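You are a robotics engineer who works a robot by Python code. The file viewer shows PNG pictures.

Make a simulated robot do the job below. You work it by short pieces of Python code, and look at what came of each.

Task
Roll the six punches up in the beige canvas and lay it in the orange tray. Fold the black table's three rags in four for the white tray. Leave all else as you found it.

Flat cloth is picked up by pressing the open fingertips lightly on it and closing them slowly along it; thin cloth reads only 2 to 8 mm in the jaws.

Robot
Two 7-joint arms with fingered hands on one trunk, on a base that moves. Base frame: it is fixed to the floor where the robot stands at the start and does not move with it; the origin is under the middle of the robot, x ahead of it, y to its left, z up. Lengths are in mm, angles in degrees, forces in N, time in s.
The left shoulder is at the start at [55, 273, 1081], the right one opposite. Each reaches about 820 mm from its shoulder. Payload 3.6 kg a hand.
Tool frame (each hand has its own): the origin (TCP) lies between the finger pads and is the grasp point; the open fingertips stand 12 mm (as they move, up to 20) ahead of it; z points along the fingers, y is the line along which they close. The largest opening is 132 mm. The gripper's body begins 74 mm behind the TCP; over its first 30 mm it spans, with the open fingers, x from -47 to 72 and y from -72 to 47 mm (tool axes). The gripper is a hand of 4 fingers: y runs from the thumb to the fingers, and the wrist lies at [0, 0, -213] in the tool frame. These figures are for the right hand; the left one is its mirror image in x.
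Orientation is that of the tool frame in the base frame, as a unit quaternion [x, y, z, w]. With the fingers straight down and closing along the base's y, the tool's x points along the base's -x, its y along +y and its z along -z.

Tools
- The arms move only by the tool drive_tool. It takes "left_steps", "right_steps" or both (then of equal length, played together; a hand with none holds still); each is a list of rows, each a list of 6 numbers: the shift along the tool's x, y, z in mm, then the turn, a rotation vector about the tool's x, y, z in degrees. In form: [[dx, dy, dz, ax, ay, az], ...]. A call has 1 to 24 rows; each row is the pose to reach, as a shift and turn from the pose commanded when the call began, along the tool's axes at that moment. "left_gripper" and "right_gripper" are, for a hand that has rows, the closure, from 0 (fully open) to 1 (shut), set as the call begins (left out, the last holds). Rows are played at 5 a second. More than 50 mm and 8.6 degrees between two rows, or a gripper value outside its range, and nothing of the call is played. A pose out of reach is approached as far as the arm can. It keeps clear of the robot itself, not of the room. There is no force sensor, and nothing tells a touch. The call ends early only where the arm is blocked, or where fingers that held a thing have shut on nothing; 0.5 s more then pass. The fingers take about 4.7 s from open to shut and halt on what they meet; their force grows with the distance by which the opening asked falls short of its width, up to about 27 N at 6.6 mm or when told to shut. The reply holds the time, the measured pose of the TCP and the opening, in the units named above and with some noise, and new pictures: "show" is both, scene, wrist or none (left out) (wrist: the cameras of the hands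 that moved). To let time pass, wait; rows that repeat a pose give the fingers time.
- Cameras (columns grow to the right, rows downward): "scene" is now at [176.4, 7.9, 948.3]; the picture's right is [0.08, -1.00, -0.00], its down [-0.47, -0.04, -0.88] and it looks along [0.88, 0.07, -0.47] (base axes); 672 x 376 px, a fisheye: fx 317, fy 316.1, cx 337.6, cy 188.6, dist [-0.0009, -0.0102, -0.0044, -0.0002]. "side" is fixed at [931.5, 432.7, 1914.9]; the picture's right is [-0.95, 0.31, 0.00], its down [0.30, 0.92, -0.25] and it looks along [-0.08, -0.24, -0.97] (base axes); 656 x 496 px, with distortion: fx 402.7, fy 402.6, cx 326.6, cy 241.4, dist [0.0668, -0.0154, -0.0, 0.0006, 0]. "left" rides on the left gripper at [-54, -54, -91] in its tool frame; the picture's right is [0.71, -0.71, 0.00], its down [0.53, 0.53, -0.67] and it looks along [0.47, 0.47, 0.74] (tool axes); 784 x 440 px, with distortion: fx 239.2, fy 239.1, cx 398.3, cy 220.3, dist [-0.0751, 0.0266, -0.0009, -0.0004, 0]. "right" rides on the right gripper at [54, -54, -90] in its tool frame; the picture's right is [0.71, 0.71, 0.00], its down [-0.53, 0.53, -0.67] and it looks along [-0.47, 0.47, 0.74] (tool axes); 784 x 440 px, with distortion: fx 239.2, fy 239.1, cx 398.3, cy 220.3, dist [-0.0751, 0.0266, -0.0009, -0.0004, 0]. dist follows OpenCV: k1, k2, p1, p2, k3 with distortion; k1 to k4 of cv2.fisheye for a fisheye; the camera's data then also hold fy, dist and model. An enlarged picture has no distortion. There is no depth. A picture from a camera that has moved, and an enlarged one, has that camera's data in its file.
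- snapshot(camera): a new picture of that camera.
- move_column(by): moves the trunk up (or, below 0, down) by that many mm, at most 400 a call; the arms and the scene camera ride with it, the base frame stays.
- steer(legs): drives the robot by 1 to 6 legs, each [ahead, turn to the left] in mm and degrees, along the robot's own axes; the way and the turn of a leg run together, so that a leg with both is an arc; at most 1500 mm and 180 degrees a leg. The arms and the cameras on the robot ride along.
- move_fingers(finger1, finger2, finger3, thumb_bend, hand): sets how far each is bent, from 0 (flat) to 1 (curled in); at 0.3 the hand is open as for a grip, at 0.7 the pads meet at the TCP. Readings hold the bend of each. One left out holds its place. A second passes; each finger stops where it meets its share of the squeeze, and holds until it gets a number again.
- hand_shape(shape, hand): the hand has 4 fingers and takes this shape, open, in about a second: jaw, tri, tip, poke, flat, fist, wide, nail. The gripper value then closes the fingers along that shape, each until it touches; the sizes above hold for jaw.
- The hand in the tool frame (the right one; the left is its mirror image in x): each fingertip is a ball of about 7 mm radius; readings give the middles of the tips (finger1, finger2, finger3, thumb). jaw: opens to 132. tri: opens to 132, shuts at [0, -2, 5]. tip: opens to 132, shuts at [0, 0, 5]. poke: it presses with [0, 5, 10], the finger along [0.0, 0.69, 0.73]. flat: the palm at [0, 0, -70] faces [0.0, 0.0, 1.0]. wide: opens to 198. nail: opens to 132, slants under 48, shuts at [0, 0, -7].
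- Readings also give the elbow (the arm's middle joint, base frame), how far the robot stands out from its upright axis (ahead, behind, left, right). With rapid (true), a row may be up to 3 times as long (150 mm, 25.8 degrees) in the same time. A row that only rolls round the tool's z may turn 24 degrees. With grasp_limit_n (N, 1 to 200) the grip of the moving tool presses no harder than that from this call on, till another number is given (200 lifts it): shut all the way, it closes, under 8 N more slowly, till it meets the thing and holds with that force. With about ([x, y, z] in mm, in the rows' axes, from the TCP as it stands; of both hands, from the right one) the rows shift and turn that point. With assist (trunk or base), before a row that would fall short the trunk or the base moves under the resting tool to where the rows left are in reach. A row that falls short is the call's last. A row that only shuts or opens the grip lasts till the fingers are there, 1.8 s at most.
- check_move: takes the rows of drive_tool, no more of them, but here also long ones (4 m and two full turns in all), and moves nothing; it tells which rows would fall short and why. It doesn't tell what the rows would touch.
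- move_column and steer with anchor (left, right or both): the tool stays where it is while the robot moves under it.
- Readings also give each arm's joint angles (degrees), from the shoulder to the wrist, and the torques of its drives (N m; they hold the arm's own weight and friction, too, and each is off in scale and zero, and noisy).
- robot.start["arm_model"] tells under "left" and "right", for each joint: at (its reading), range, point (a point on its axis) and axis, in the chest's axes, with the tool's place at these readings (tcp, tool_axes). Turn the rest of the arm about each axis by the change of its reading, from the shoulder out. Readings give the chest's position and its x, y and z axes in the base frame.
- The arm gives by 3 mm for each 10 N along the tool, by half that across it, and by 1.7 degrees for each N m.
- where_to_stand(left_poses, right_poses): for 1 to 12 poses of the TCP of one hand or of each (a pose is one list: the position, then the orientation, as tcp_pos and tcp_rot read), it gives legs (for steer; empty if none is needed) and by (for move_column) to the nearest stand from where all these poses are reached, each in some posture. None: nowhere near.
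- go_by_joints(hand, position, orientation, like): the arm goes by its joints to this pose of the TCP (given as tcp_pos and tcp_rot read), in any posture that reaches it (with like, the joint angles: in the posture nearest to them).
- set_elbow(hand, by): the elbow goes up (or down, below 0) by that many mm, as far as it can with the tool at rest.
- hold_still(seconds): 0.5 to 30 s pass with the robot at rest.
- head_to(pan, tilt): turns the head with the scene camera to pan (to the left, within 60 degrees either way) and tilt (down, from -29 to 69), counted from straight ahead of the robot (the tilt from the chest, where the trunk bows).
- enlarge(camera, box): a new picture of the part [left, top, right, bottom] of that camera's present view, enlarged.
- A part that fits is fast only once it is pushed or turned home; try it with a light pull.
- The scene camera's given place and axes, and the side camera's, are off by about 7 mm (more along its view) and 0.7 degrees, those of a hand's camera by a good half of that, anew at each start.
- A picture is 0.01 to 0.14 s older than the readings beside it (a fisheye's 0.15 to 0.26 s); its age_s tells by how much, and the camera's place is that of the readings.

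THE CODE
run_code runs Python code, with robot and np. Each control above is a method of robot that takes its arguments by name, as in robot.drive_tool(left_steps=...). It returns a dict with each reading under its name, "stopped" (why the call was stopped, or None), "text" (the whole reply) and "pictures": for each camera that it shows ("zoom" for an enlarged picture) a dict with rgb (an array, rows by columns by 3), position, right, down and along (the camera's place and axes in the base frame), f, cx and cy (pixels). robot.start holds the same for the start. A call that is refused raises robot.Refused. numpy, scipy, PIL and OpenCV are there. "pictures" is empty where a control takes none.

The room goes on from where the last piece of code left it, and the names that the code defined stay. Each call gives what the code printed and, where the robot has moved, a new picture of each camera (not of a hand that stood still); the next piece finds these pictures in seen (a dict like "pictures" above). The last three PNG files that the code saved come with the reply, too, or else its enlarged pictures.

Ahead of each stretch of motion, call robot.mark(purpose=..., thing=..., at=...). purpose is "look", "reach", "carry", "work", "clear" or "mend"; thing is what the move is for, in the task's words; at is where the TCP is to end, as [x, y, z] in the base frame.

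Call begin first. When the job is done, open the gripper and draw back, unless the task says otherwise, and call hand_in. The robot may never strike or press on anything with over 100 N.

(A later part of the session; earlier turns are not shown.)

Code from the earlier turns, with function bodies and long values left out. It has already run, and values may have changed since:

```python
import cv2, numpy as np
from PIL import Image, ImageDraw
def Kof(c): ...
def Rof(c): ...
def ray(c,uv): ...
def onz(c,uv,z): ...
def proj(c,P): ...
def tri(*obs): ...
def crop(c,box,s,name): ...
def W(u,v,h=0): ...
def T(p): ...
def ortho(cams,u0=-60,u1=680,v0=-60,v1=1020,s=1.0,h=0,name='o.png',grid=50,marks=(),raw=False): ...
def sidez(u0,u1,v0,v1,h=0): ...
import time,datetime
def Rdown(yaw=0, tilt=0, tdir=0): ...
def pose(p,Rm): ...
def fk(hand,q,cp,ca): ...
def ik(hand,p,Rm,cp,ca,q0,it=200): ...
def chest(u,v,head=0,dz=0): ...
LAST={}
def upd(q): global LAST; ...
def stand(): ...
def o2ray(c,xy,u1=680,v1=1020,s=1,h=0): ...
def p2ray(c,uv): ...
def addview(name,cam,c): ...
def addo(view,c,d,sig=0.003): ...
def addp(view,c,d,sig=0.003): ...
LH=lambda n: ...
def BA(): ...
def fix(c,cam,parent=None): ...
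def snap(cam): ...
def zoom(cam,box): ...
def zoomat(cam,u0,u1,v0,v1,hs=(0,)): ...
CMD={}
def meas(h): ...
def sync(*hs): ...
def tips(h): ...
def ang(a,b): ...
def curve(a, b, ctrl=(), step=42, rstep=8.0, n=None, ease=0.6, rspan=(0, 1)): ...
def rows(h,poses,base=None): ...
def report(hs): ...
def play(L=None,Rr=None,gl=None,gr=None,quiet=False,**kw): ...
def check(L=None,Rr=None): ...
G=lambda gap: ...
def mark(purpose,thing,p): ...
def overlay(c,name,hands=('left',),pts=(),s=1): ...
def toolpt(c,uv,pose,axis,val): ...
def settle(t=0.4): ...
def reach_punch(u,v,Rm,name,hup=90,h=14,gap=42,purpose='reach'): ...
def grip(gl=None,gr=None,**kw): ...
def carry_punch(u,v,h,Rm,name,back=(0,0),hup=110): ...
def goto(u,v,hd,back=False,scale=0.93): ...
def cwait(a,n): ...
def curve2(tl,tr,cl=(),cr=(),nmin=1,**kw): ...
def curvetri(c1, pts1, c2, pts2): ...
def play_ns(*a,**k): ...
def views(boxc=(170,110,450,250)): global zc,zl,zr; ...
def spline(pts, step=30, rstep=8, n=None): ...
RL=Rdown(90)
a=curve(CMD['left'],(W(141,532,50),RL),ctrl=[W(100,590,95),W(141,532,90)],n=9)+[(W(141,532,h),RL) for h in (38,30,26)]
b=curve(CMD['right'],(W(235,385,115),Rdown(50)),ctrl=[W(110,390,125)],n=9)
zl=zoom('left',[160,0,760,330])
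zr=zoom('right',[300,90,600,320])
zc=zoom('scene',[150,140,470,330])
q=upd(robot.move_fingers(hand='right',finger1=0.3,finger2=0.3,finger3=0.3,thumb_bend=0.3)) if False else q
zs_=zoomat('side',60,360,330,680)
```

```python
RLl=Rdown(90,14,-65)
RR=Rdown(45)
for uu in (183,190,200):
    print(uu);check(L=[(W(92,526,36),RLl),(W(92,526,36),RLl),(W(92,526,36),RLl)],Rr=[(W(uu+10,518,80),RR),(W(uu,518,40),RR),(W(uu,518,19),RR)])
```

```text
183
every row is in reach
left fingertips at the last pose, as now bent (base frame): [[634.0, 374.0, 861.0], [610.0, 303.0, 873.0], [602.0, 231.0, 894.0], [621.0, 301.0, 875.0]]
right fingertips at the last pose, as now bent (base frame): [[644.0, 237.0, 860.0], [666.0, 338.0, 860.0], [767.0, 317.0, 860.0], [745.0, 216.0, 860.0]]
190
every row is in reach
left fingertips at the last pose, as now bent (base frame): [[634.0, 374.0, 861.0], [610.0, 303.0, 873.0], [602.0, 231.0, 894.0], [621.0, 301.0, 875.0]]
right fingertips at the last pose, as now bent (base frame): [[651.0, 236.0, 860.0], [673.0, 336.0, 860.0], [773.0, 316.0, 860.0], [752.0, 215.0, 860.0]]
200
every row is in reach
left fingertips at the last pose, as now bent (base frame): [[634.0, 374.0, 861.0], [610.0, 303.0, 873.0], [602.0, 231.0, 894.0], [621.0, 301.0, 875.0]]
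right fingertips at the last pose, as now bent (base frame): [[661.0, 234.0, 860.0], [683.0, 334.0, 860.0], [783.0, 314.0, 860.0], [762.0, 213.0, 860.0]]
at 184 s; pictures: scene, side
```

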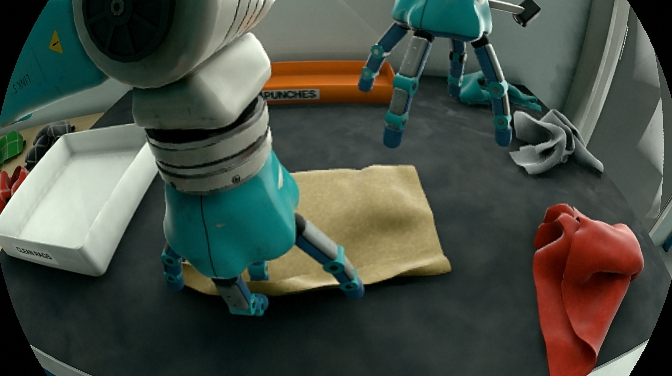

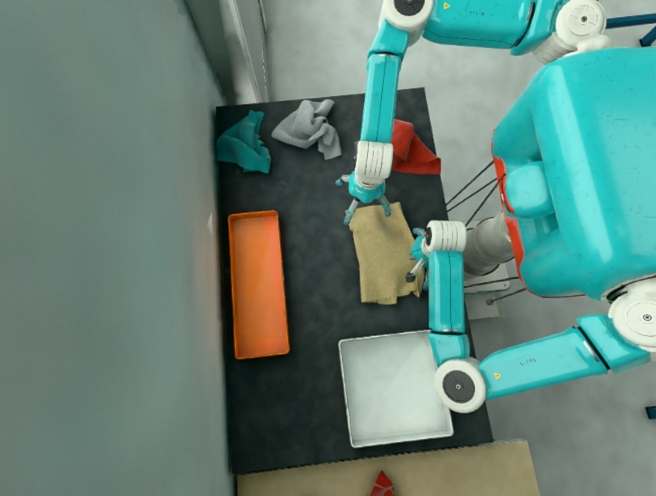

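```python
mark('reach','packet of punches in the canvas',W(184,518,20))
q=upd(robot.move_fingers(hand='right',finger1=0.54,finger2=0.54,finger3=0.0,thumb_bend=0.0))
print(LAST['right_fingertips'],LAST['right_bend'])
RLl=Rdown(90,14,-65)
a=curve(CMD['left'],(W(93,522,36),RLl),n=5)
b=curve(CMD['right'],(W(187,517,52),RR),ctrl=[W(225,500,130),W(195,517,105)],n=10)
q=play_ns(L=a,Rr=b)
print(T(tips('right')))
zr=zoom('right',[150,40,650,330]);Image.fromarray(zr['rgb'][::-1,::-1]).save('b.png')
zl=zoom('left',[160,0,784,400]);overlay(zl,'a.png',hands=())
```

```text
[[39.0, -0.1, 8.1], [-0.1, 39.9, 8.0], [-97.2, 0.4, -9.8], [-0.4, -97.9, -13.3]] [0.5, 0.49, 0.05, 0.03]
left tcp [ 93.6 522.2  36. ] err [0.6 0.2 0. ] rot err 0.2 gap 0.0 tip h [15.9 27.7 48.  29.5] q [  52.   34.  -72.  128. -128.   87.   98.]
right tcp [187.4 517.4  51.7] err [ 0.4  0.4 -0.3] rot err 0.2 gap 90.4 tip h [45.5 45.3 61.3 64.9] q [ 87.  10. -88.  82. -94.  74. 133.]
[[163.7 494.   45.5]
 [163.5 540.6  45.3]
 [255.7 586.6  61.3]
 [257.2 448.6  64.9]]
at 188 s; pictures: scene, right, left, side, b.png, a.png
```

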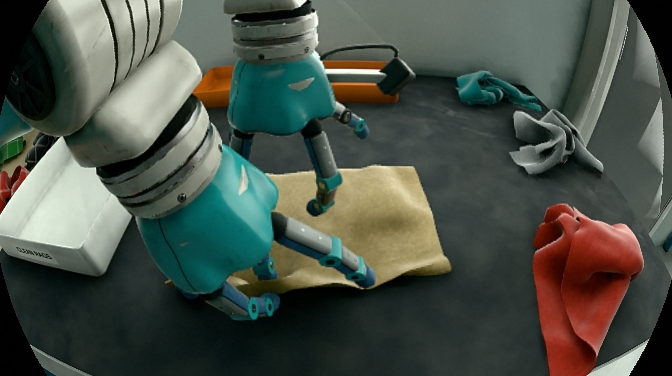

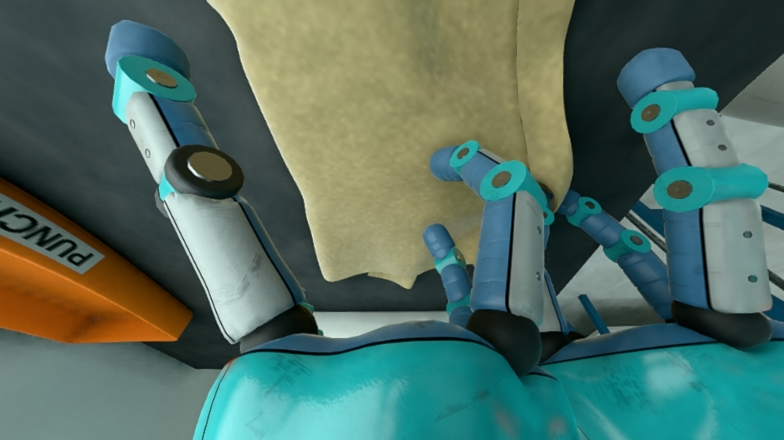

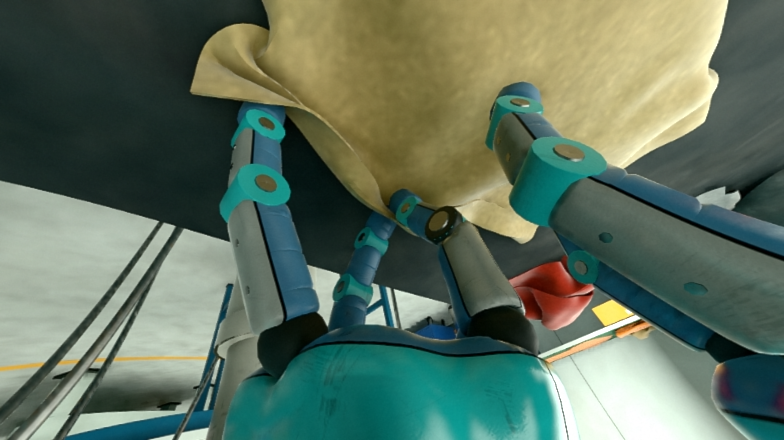

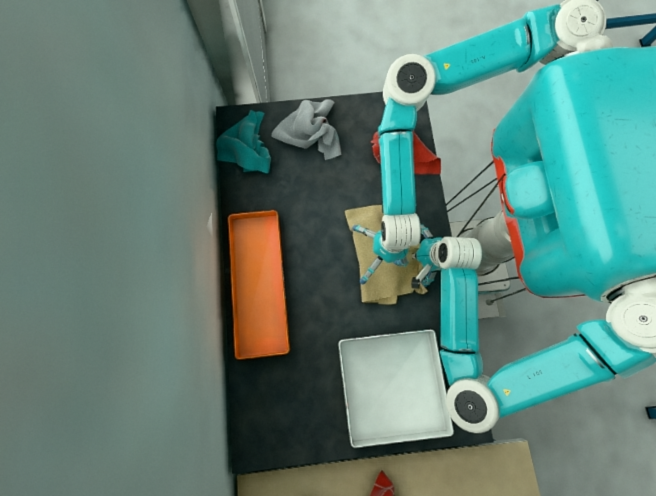

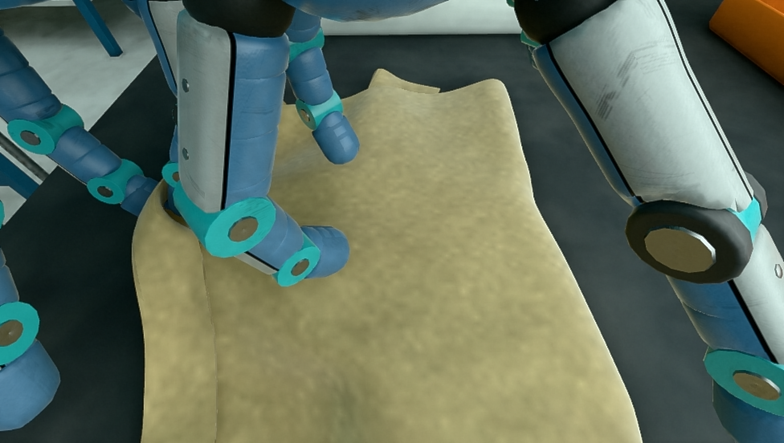

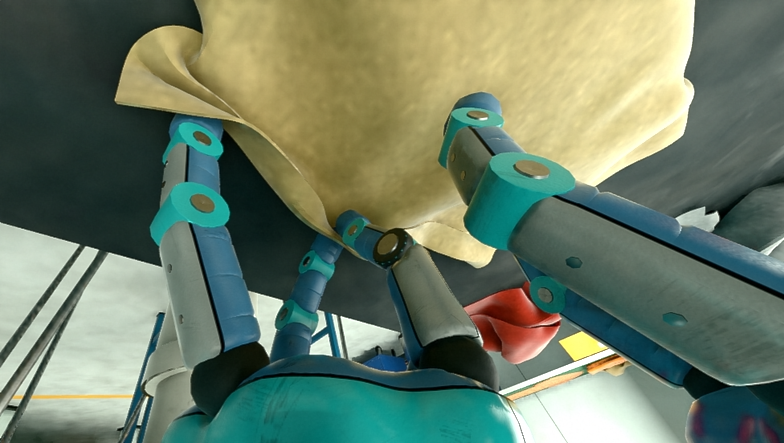

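```python
report()
import inspect
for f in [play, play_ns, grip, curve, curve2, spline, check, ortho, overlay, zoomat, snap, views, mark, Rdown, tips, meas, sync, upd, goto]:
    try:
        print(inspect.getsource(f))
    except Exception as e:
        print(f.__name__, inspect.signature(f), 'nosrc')
```

```text
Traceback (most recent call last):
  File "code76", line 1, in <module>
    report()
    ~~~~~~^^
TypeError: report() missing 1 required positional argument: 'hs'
at 188 s; pictures: none, as the robot has not moved
```

```python
for h in ('left','right'):
    print(h,T(meas(h)[0]),T(CMD[h][0]),[list(np.round(T(p),1)) for p in tips(h)])
print({k:v for k,v in LAST.items() if k not in('text',)})
views()
```

```text
left [ 93.6 522.2  36. ] [ 93. 522.  36.] [[np.float64(95.0), np.float64(594.6), np.float64(15.9)], [np.float64(85.7), np.float64(519.9), np.float64(27.7)], [np.float64(93.2), np.float64(448.5), np.float64(48.0)], [np.float64(97.2), np.float64(520.7), np.float64(29.5)]]
right [187.4 517.4  51.7] [187. 517.  52.] [[np.float64(163.7), np.float64(494.0), np.float64(45.5)], [np.float64(163.5), np.float64(540.6), np.float64(45.3)], [np.float64(255.7), np.float64(586.6), np.float64(61.3)], [np.float64(257.2), np.float64(448.6), np.float64(64.9)]]
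{'stopped': None, 't': 187.8, 'left_tcp_pos': [618.3, 299.7, 882.0], 'left_tcp_rot': [-0.625, 0.771, -0.108, -0.053], 'left_finger_gap': 0.0, 'left_shape': 'tip', 'left_bend': [0.28, 0.67, 0.28, 0.7], 'left_fingertips': [[-75.0, -0.1, 4.0], [0.6, 8.7, 7.8], [74.6, 0.0, 4.3], [0.0, -2.9, 7.0]], 'left_joint angles': [51.9, 33.9, -71.6, 127.8, -128.4, 86.8, 98.1], 'left_joint torques': [12.86, 2.52, 5.14, 2.25, -0.17, -0.19, 0.1], 'left_elbow': [683.0, 626.9, 1062.8], 'right_tcp_pos': [709.1, 275.6, 897.7], 'right_tcp_rot': [-0.286, 0.958, 0.0, -0.001], 'right_finger_gap': 90.4, 'right_shape': 'fingers', 'right_bend': [0.54, 0.54, 0.05, 0.03], 'right_fingertips': [[33.3, 0.3, 6.3], [0.4, 33.4, 6.4], [-97.2, 0.4, -9.8], [-0.4, -97.9, -13.3]], 'right_joint angles': [86.7, 10.3, -88.5, 81.5, -93.6, 74.2, 132.7], 'right_joint torques': [13.92, 3.17, 4.79, -0.69, 0.11, -0.19, 0.1], 'right_elbow': [613.0, 14.0, 1193.0], 'trunk travel left (down, up)': [-490.0, 186.0], 'robot x, y, heading': [324.7, 303.9, -12.4], 'stands out': [470.0, 260.0, 450.0, 350.0], 'chest position': [324.1, 302.4, 1213.2], 'chest axes': [[0.9763, -0.2158, -0.0127], [0.2159, 0.9764, 0.0], [0.0124, -0.0027, 0.9999]], 'head pan, tilt': [-0.1, 42.0], 'arm_model': {'left': {'at': [123.48, 68.98, -91.12, 94.4, -57.78, 97.07, -40.19], 'range': [[-66.0, 170.0], [-23.0, 147.0], [-147.0, 147.0], [2.0, 144.0], [-164.0, 164.0], [-115.0, 115.0], [-172.0, 172.0]], 'point': [[18.8, 214.6, 1.4], [35.6, 273.4, 31.3], [83.8, 334.2, 83.6], [215.8, 455.3, 211.9], [289.8, 402.4, 244.5], [412.1, 253.2, 278.4], [416.3, 253.1, 223.5]], 'axis': [[0.0003, -0.9553, -0.2955], [-0.5524, -0.2465, 0.7963], [-0.5153, -0.6499, -0.5587], [0.5395, 0.2605, -0.8007], [-0.6244, 0.7618, -0.1728], [0.7656, 0.6407, 0.0584], [-0.0772, 0.0013, 0.997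]], 'slides': [False, False, False, False, False, False, False], 'tcp': [428.5, 252.9, 66.1], 'tool_axes': [[-0.997, 0.006, -0.0772], [0.0061, 1.0, -0.0009], [0.0772, -0.0013, -0.997]]}, 'right': {'at': [118.99, 48.63, -86.73, 81.59, -60.98, 94.64, 147.09], 'range': [[-66.0, 170.0], [-23.0, 147.0], [-147.0, 147.0], [2.0, 144.0], [-164.0, 164.0], [-115.0, 115.0], [-172.0, 172.0]], 'point': [[18.8, -214.6, 1.4], [36.4, -273.8, 30.0], [106.2, -309.0, 81.4], [281.6, -364.8, 202.6], [350.3, -302.3, 229.1], [454.6, -138.1, 252.1], [458.7, -138.4, 197.3]], 'axis': [[-0.0003, -0.9553, 0.2955], [0.4854, -0.2585, -0.8352], [0.7458, -0.3761, 0.5499], [-0.5106, 0.2074, 0.8344], [0.5324, 0.8383, 0.1175], [-0.8381, 0.5415, -0.0662], [0.0757, -0.0047, -0.9971]], 'slides': [False, False, False, False, False, False, False], 'tcp': [470.7, -139.1, 39.9], 'tool_axes': [[-0.9971, -0.0021, -0.0757], [-0.0018, 1.0, -0.0049], [0.0757, -0.0047, -0.9971]]}}, "left joints allow a turn about the tool's z of": [340.0, -100.0], 'left hand out of reach, approached as far as the arm can': 'row 4 (row 4: joint 4, 6 at its end (1 is at the shoulder); short by 14.0 mm and 2.0 degrees)', "right joints allow a turn about the tool's z of": [40.0, -300.0], 'stopped in row 5 (left hand)': 'the held thing left the tool; the commanded pose is now the measured one', 'stopped in row 1 (left hand)': 'the held thing left the tool; the commanded pose is now the measured one'}
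at 188 s; pictures: a.png, b.png, c.png
```

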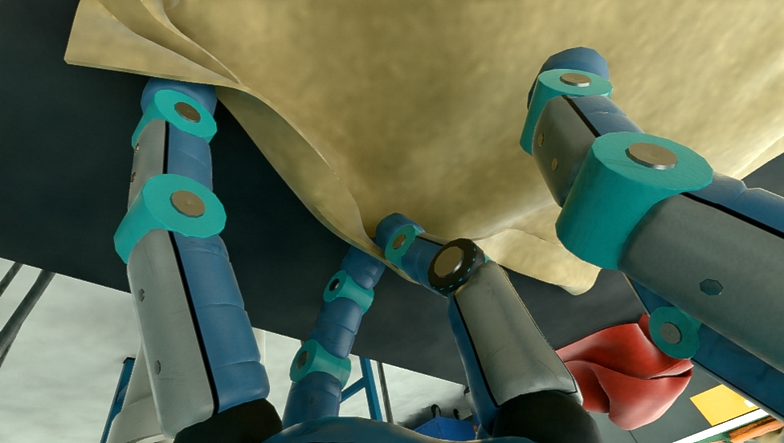

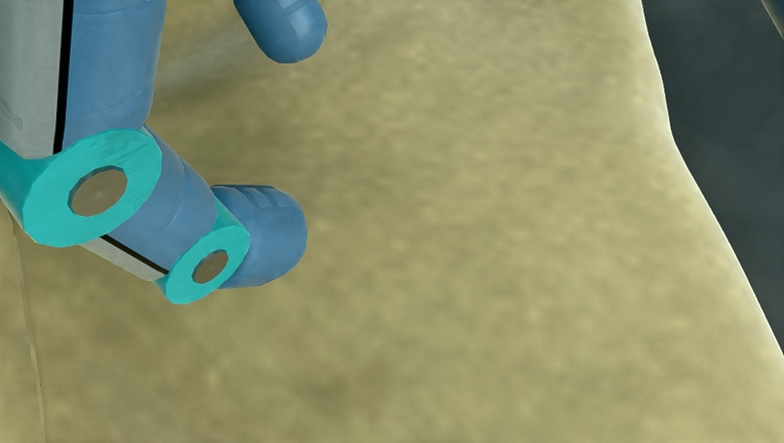

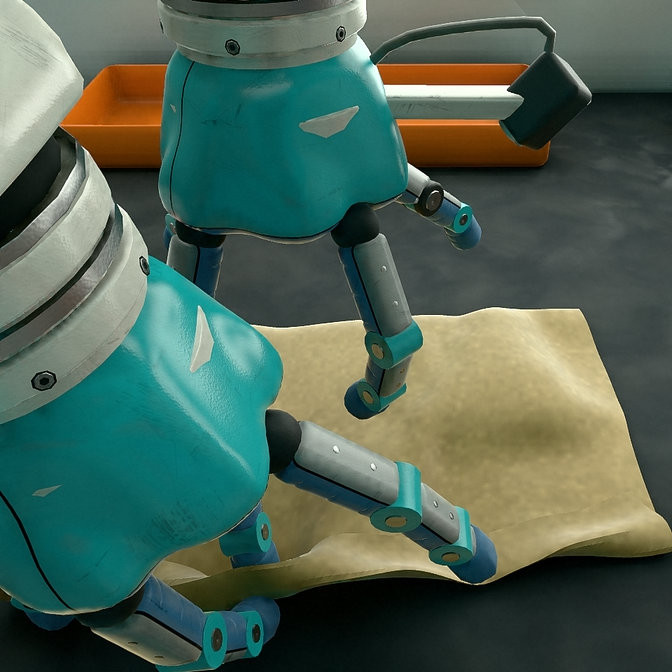

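```python
cs=snap('scene');Image.fromarray(cs['rgb']).resize((1344,752),Image.BICUBIC).save('a.png')
zs_=zoomat('side',0,620,0,990);ortho(zs_,-20,620,0,990,1.2,5,'b.png')
cr=snap('right');overlay(cr,'c.png',hands=('right',),s=2)
print(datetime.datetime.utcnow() if hasattr(datetime,'datetime') else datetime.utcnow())
```

```text
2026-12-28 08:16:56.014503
at 188 s; pictures: a.png, b.png, c.png
```

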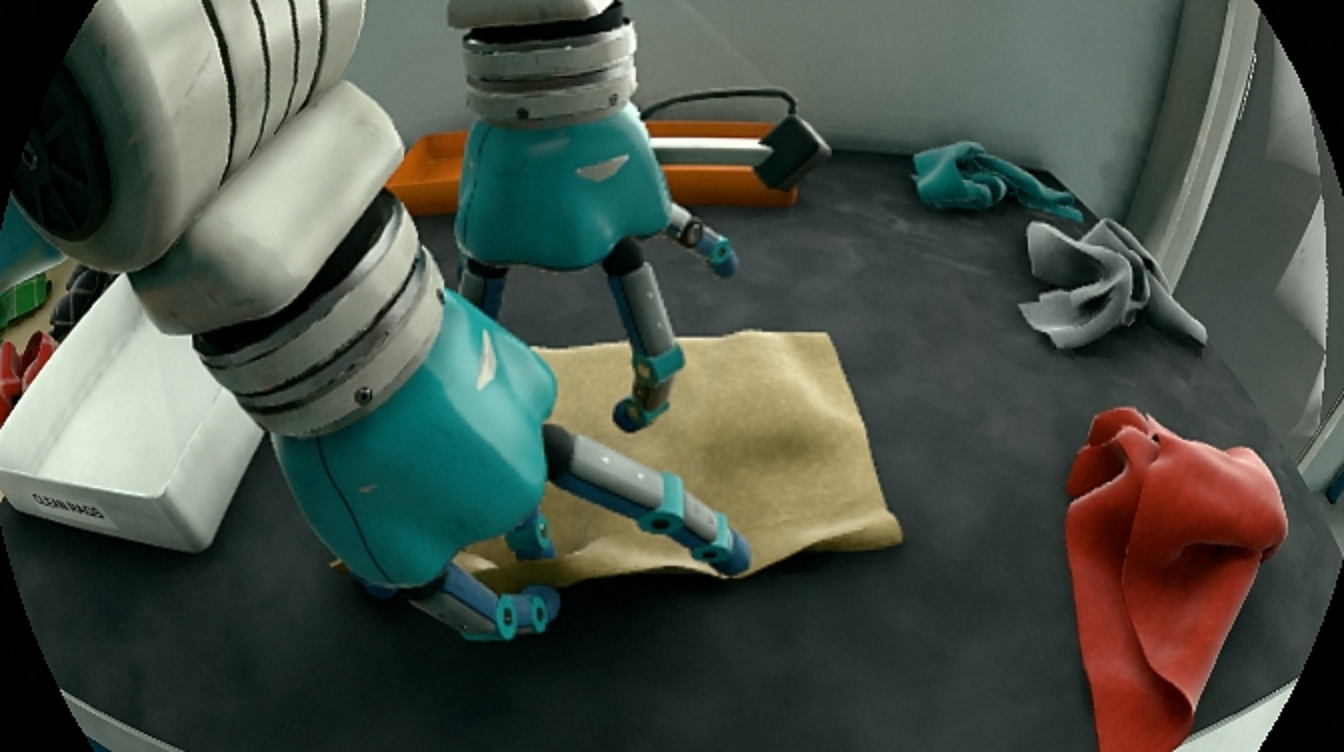

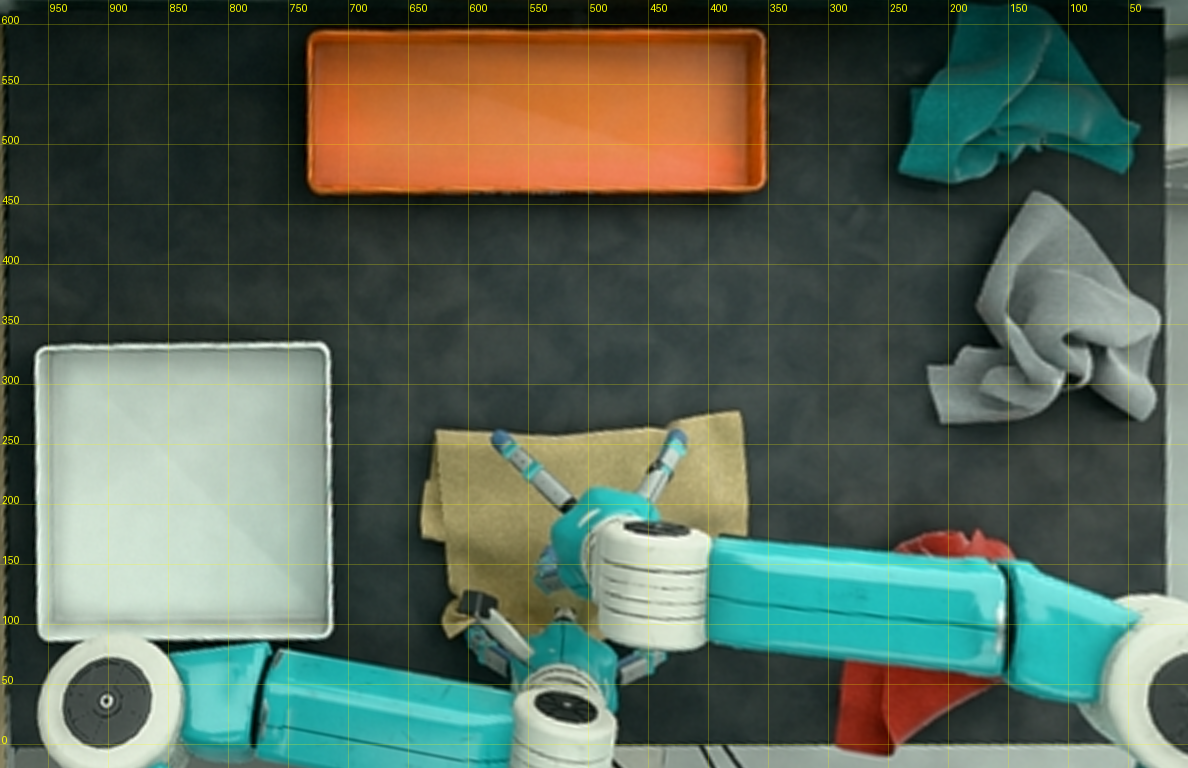

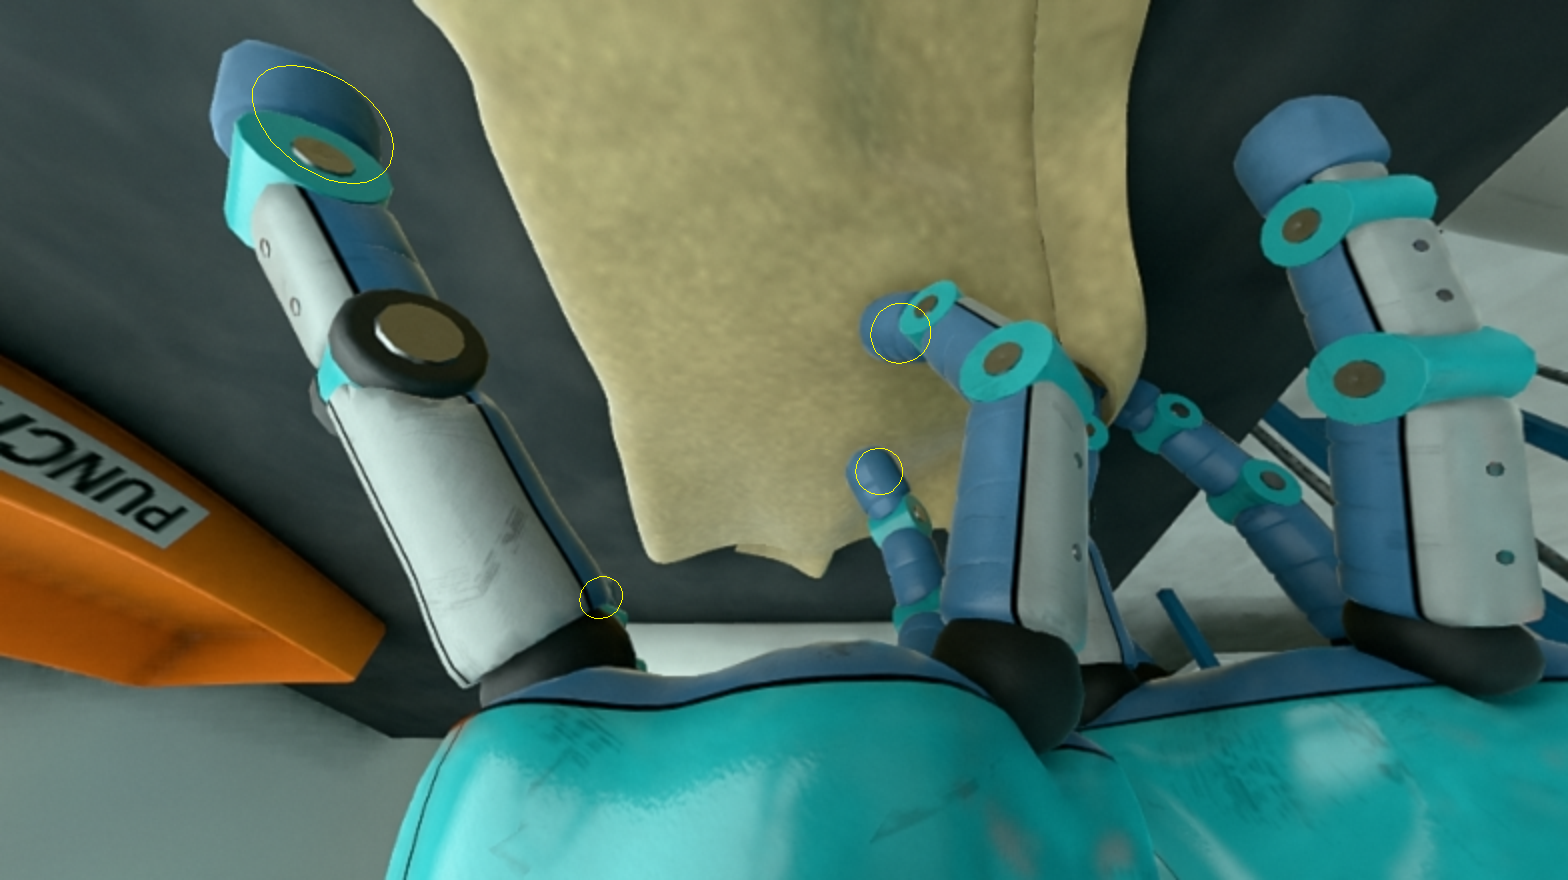

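```python
RR=Rdown(45)
tr=curve(CMD['right'],(W(190,517,20.5),RR),ctrl=[W(183,517,30),W(183,517,21)],n=7)
tl=curve(CMD['left'],(W(91,522,35),CMD['left'][1]),n=7)
check(tl,tr)
mark('work','beige canvas',W(190,517,20.5))
play_ns(tl,tr)
print(T(tips('right')).round(1))
def v3():
    global cr,zc,zs_
    cr=snap('right');overlay(cr,'a.png',hands=(),s=2)
    zc=zoom('scene',(170,110,470,320));overlay(zc,'b.png',hands=())
    zs_=zoomat('side',40,380,320,700);ortho(zs_,40,380,320,700,2.2,10,'c.png')
v3()
```

```text
every row is in reach
left fingertips at the last pose, as now bent (base frame): [[632.0, 370.0, 860.0], [608.0, 299.0, 871.0], [601.0, 227.0, 893.0], [620.0, 297.0, 874.0]]
right fingertips at the last pose, as now bent (base frame): [[684.0, 257.0, 861.0], [694.0, 303.0, 860.0], [793.0, 328.0, 876.0], [766.0, 193.0, 879.0]]
left tcp [ 91.5 522.3  34.7] err [ 0.5  0.3 -0.3] rot err 0.2 gap 0.0 tip h [14.6 26.4 46.7 28.2] q [  52.   34.  -72.  128. -129.   87.   98.]
right tcp [187.6 517.9  22.6] err [-2.4  0.9  2.1] rot err 0.7 gap 90.4 tip h [17.4 18.2 32.1 35. ] q [ 84.   9. -90.  78. -95.  72. 131.]
[[163.2 494.   17.4]
 [163.1 542.1  18.2]
 [255.7 587.3  32.1]
 [257.7 449.4  35. ]]
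at 191 s; pictures: scene, right, side, a.png, b.png, c.png
```

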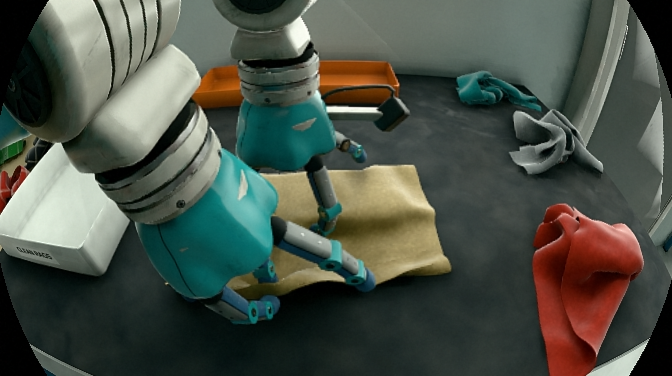

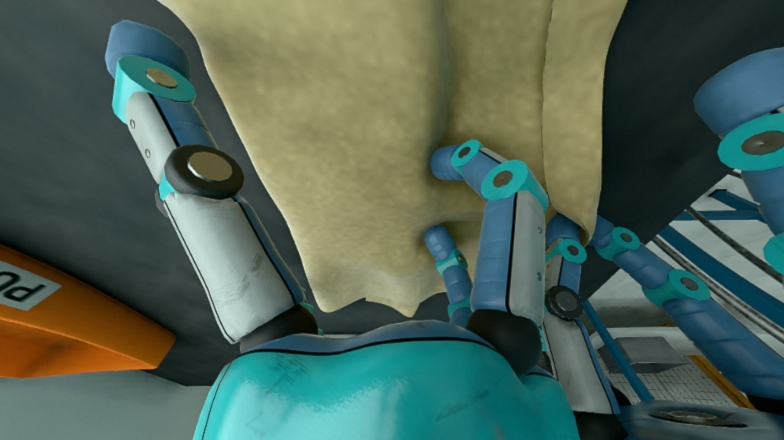

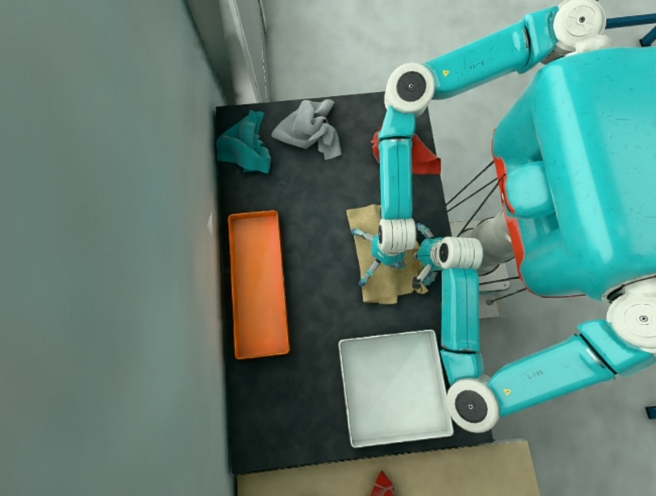

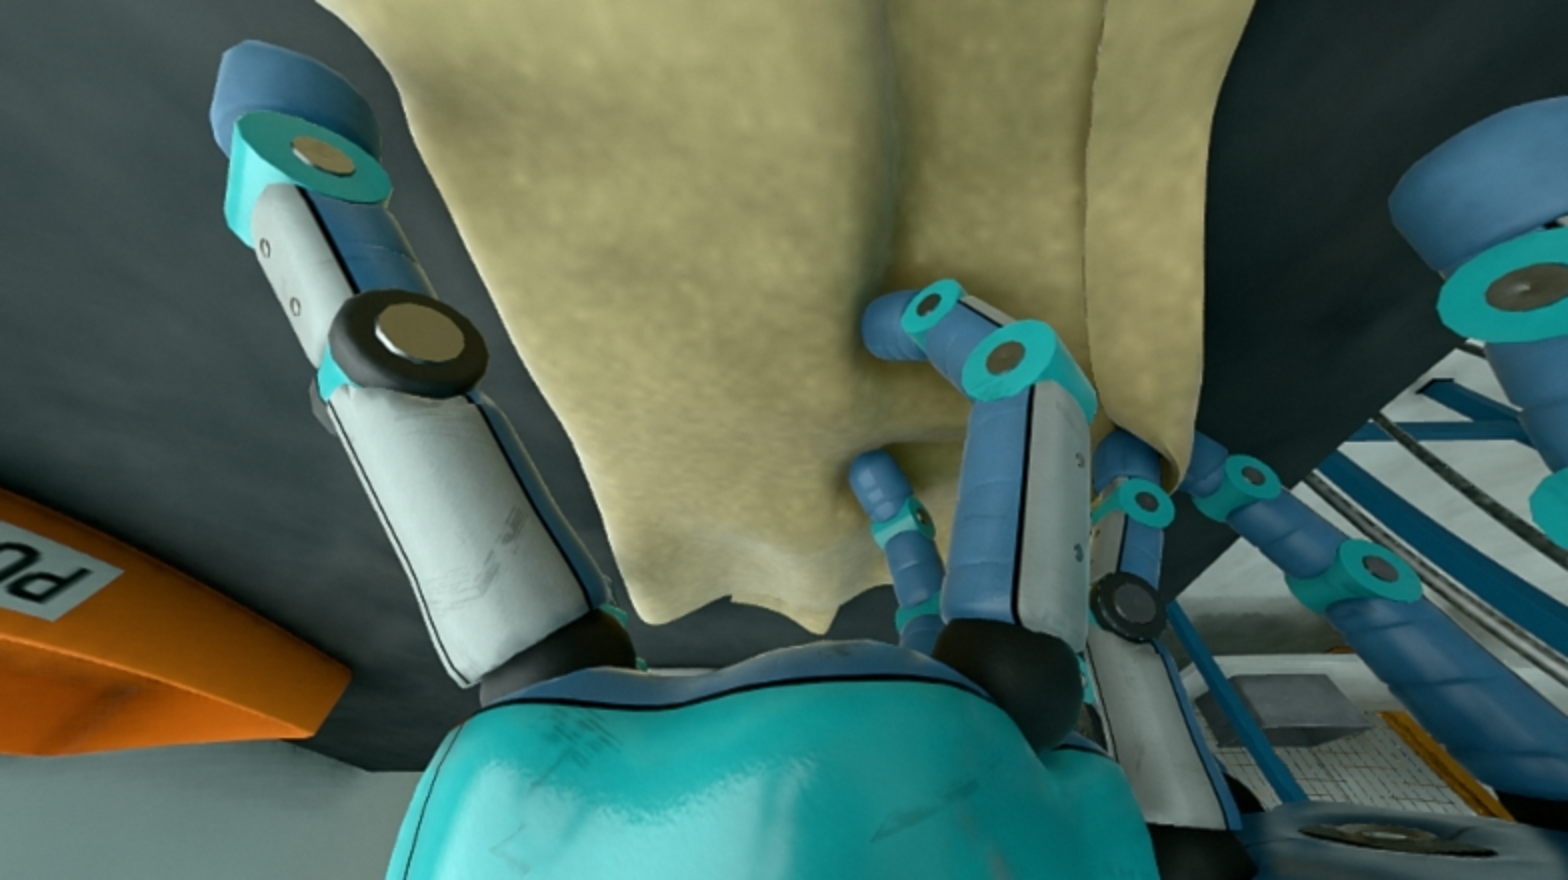

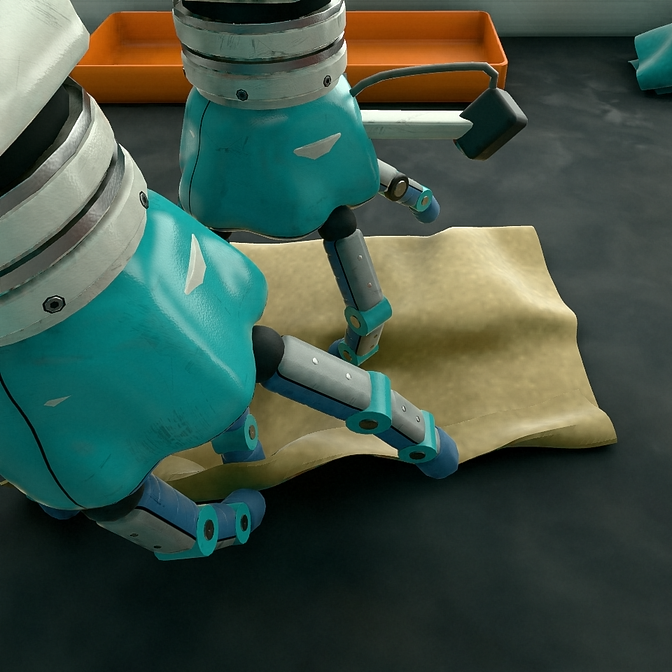

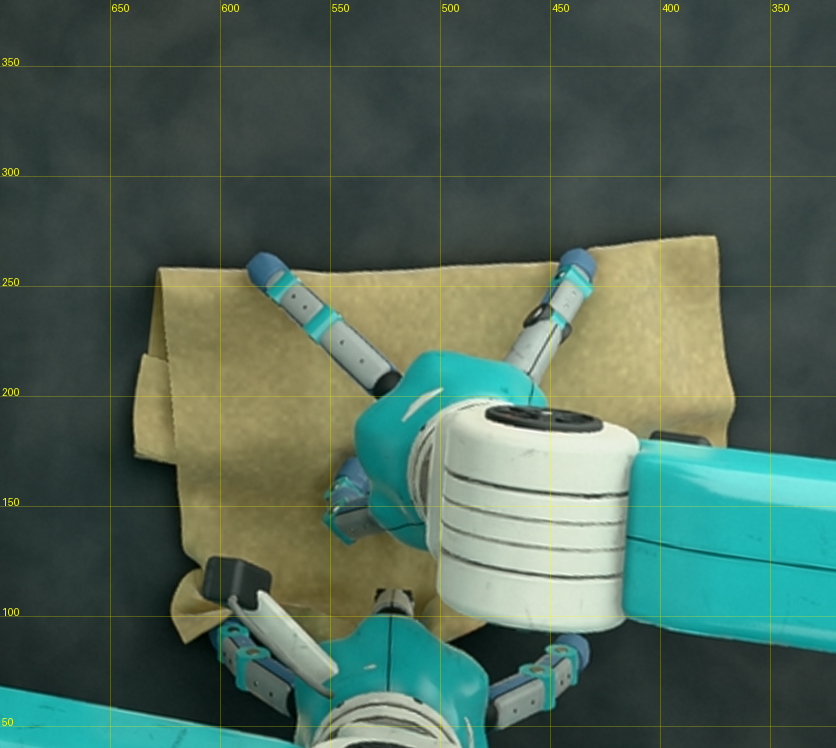

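```python
tr=curve(CMD['right'],(W(216,517,18.5),RR),ctrl=[W(194,517,18)],n=9)
tl=curve(CMD['left'],(W(88,522,35),CMD['left'][1]),n=9)
mark('work','beige canvas',W(216,517,18.5))
play_ns(tl,tr)
print(T(tips('right')).round(1))
v3()
```

```text
left tcp [ 92.3 522.5  35. ] err [4.3 0.5 0. ] rot err 0.7 gap 0.0 tip h [15.  26.6 46.9 28.6] q [  52.   34.  -72.  128. -130.   87.   99.]
right tcp [205.2 520.   21.4] err [-10.8   3.    2.9] rot err 1.8 gap 93.6 tip h [16.2 16.1 29.5 32.3] q [ 84.   7. -90.  72. -93.  72. 125.]
[[176.3 490.7  16.2]
 [175.9 548.7  16.1]
 [273.2 589.7  29.5]
 [275.8 451.7  32.3]]
at 193 s; pictures: scene, right, side, a.png, b.png, c.png
```

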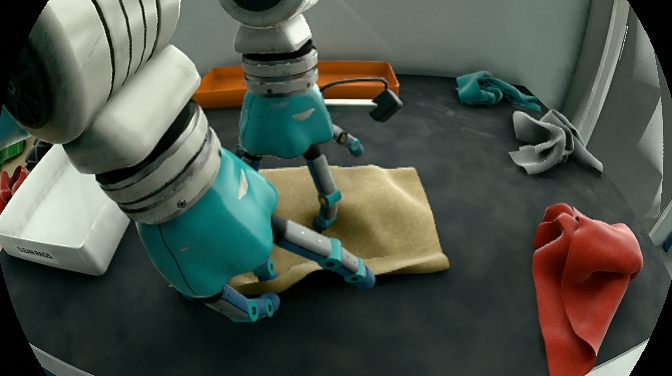

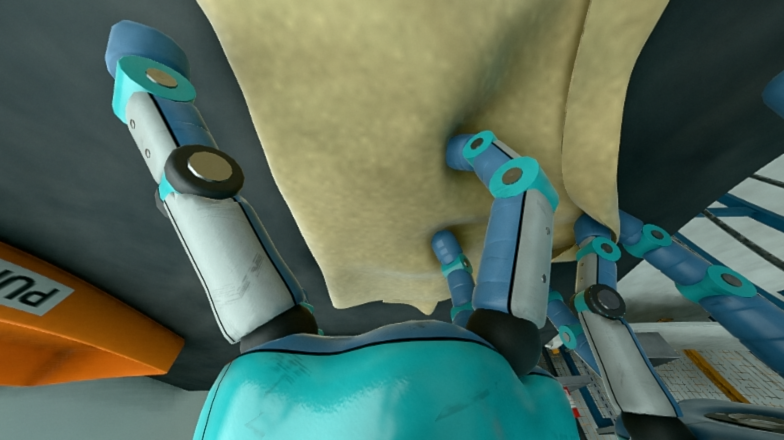

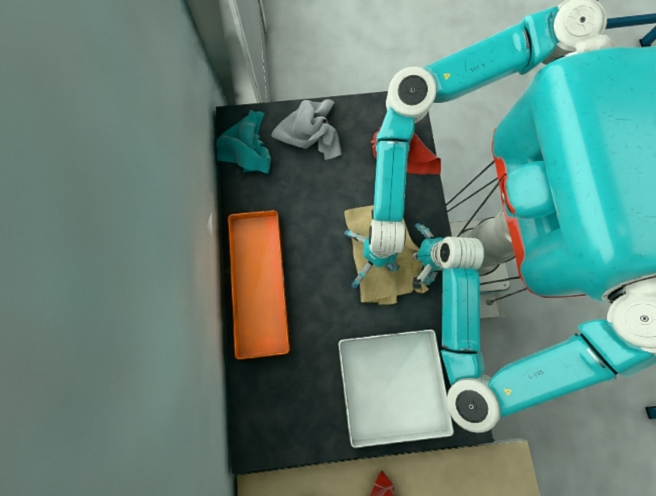

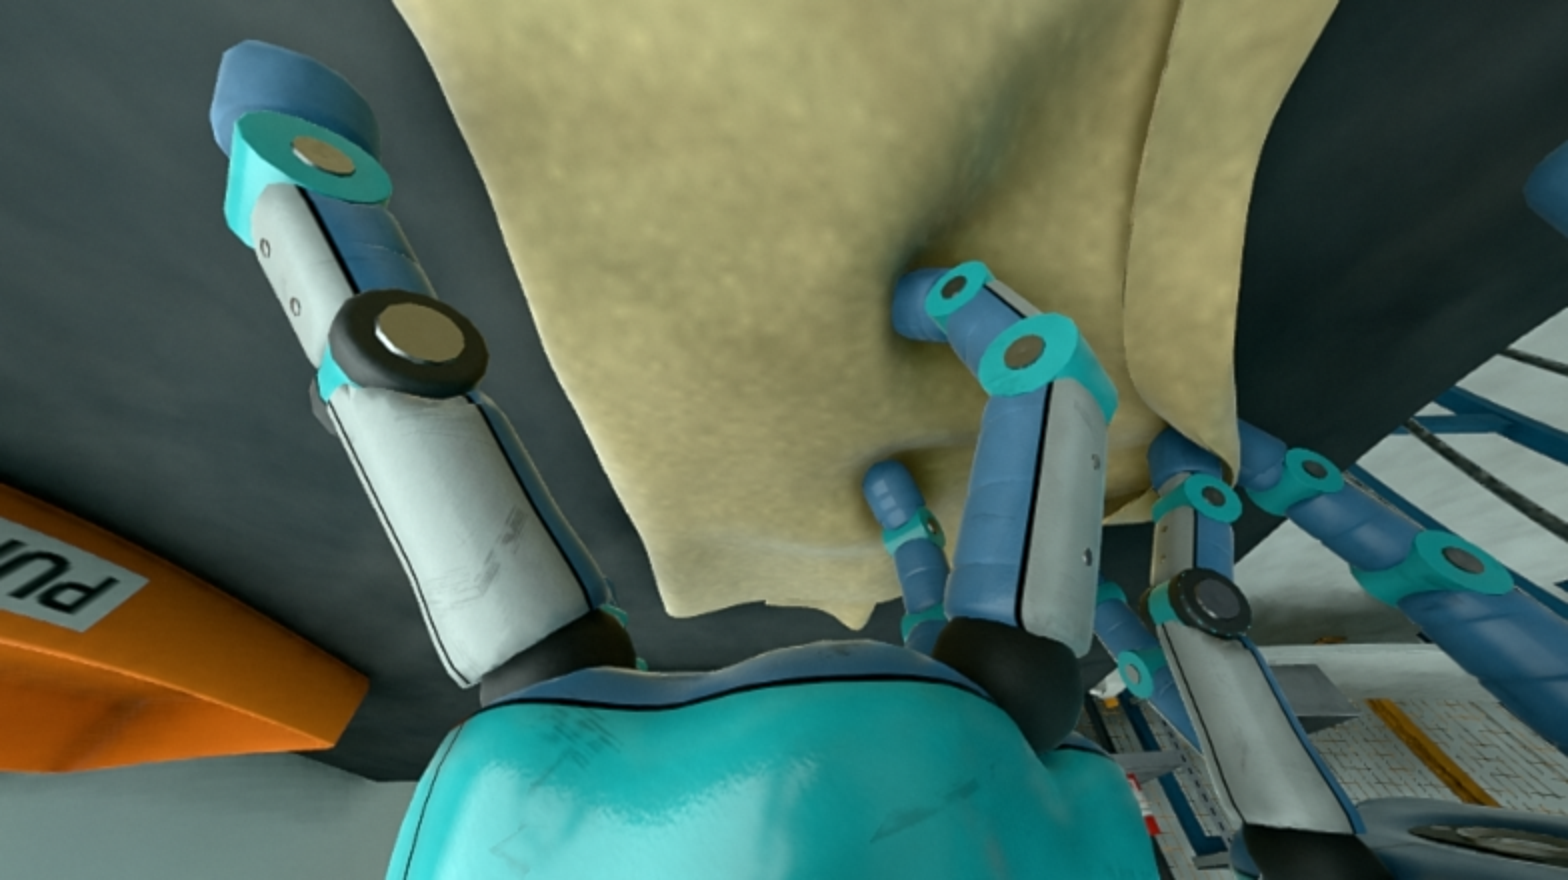

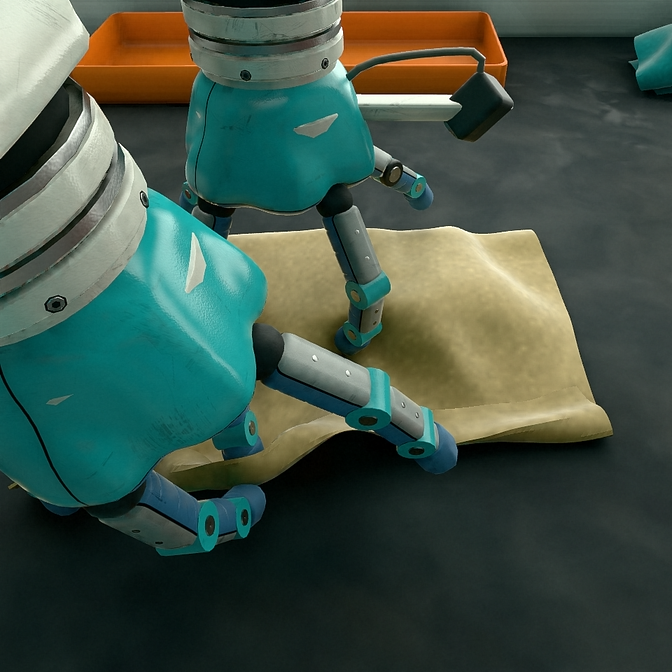

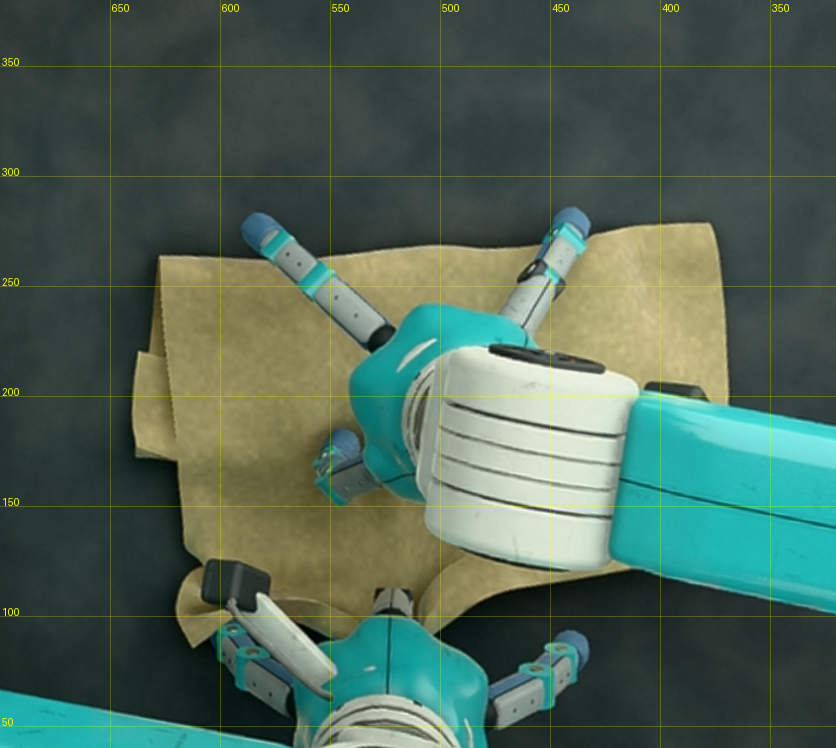

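```python
tr=curve(CMD['right'],(W(208,518,20),RR),n=4)
tl=curve(CMD['left'],(W(66,522,34),CMD['left'][1]),n=9)
check(tl,tr)
mark('work','beige canvas',W(66,522,34))
play_ns(tl,tr)
print(T(tips('right')).round(1))
v3()
```

```text
every row is in reach
left fingertips at the last pose, as now bent (base frame): [[608.0, 375.0, 859.0], [583.0, 305.0, 870.0], [576.0, 232.0, 892.0], [596.0, 302.0, 873.0]]
right fingertips at the last pose, as now bent (base frame): [[696.0, 250.0, 860.0], [707.0, 307.0, 860.0], [811.0, 325.0, 876.0], [783.0, 190.0, 879.0]]
left tcp [ 72.9 521.3  34.1] err [ 6.9 -0.7  0.1] rot err 1.0 gap 0.0 tip h [14.  25.6 46.1 27.7] q [  50.   33.  -73.  131. -132.   89.  102.]
right tcp [199.6 521.4  20.9] err [-8.4  3.4  0.9] rot err 1.6 gap 94.4 tip h [14.9 15.4 29.3 31.9] q [ 84.   7. -90.  74. -94.  72. 127.]
[[169.1 491.3  14.9]
 [171.2 549.6  15.4]
 [268.  590.6  29.3]
 [269.7 452.7  31.9]]
at 195 s; pictures: scene, right, left, side, a.png, b.png, c.png
```

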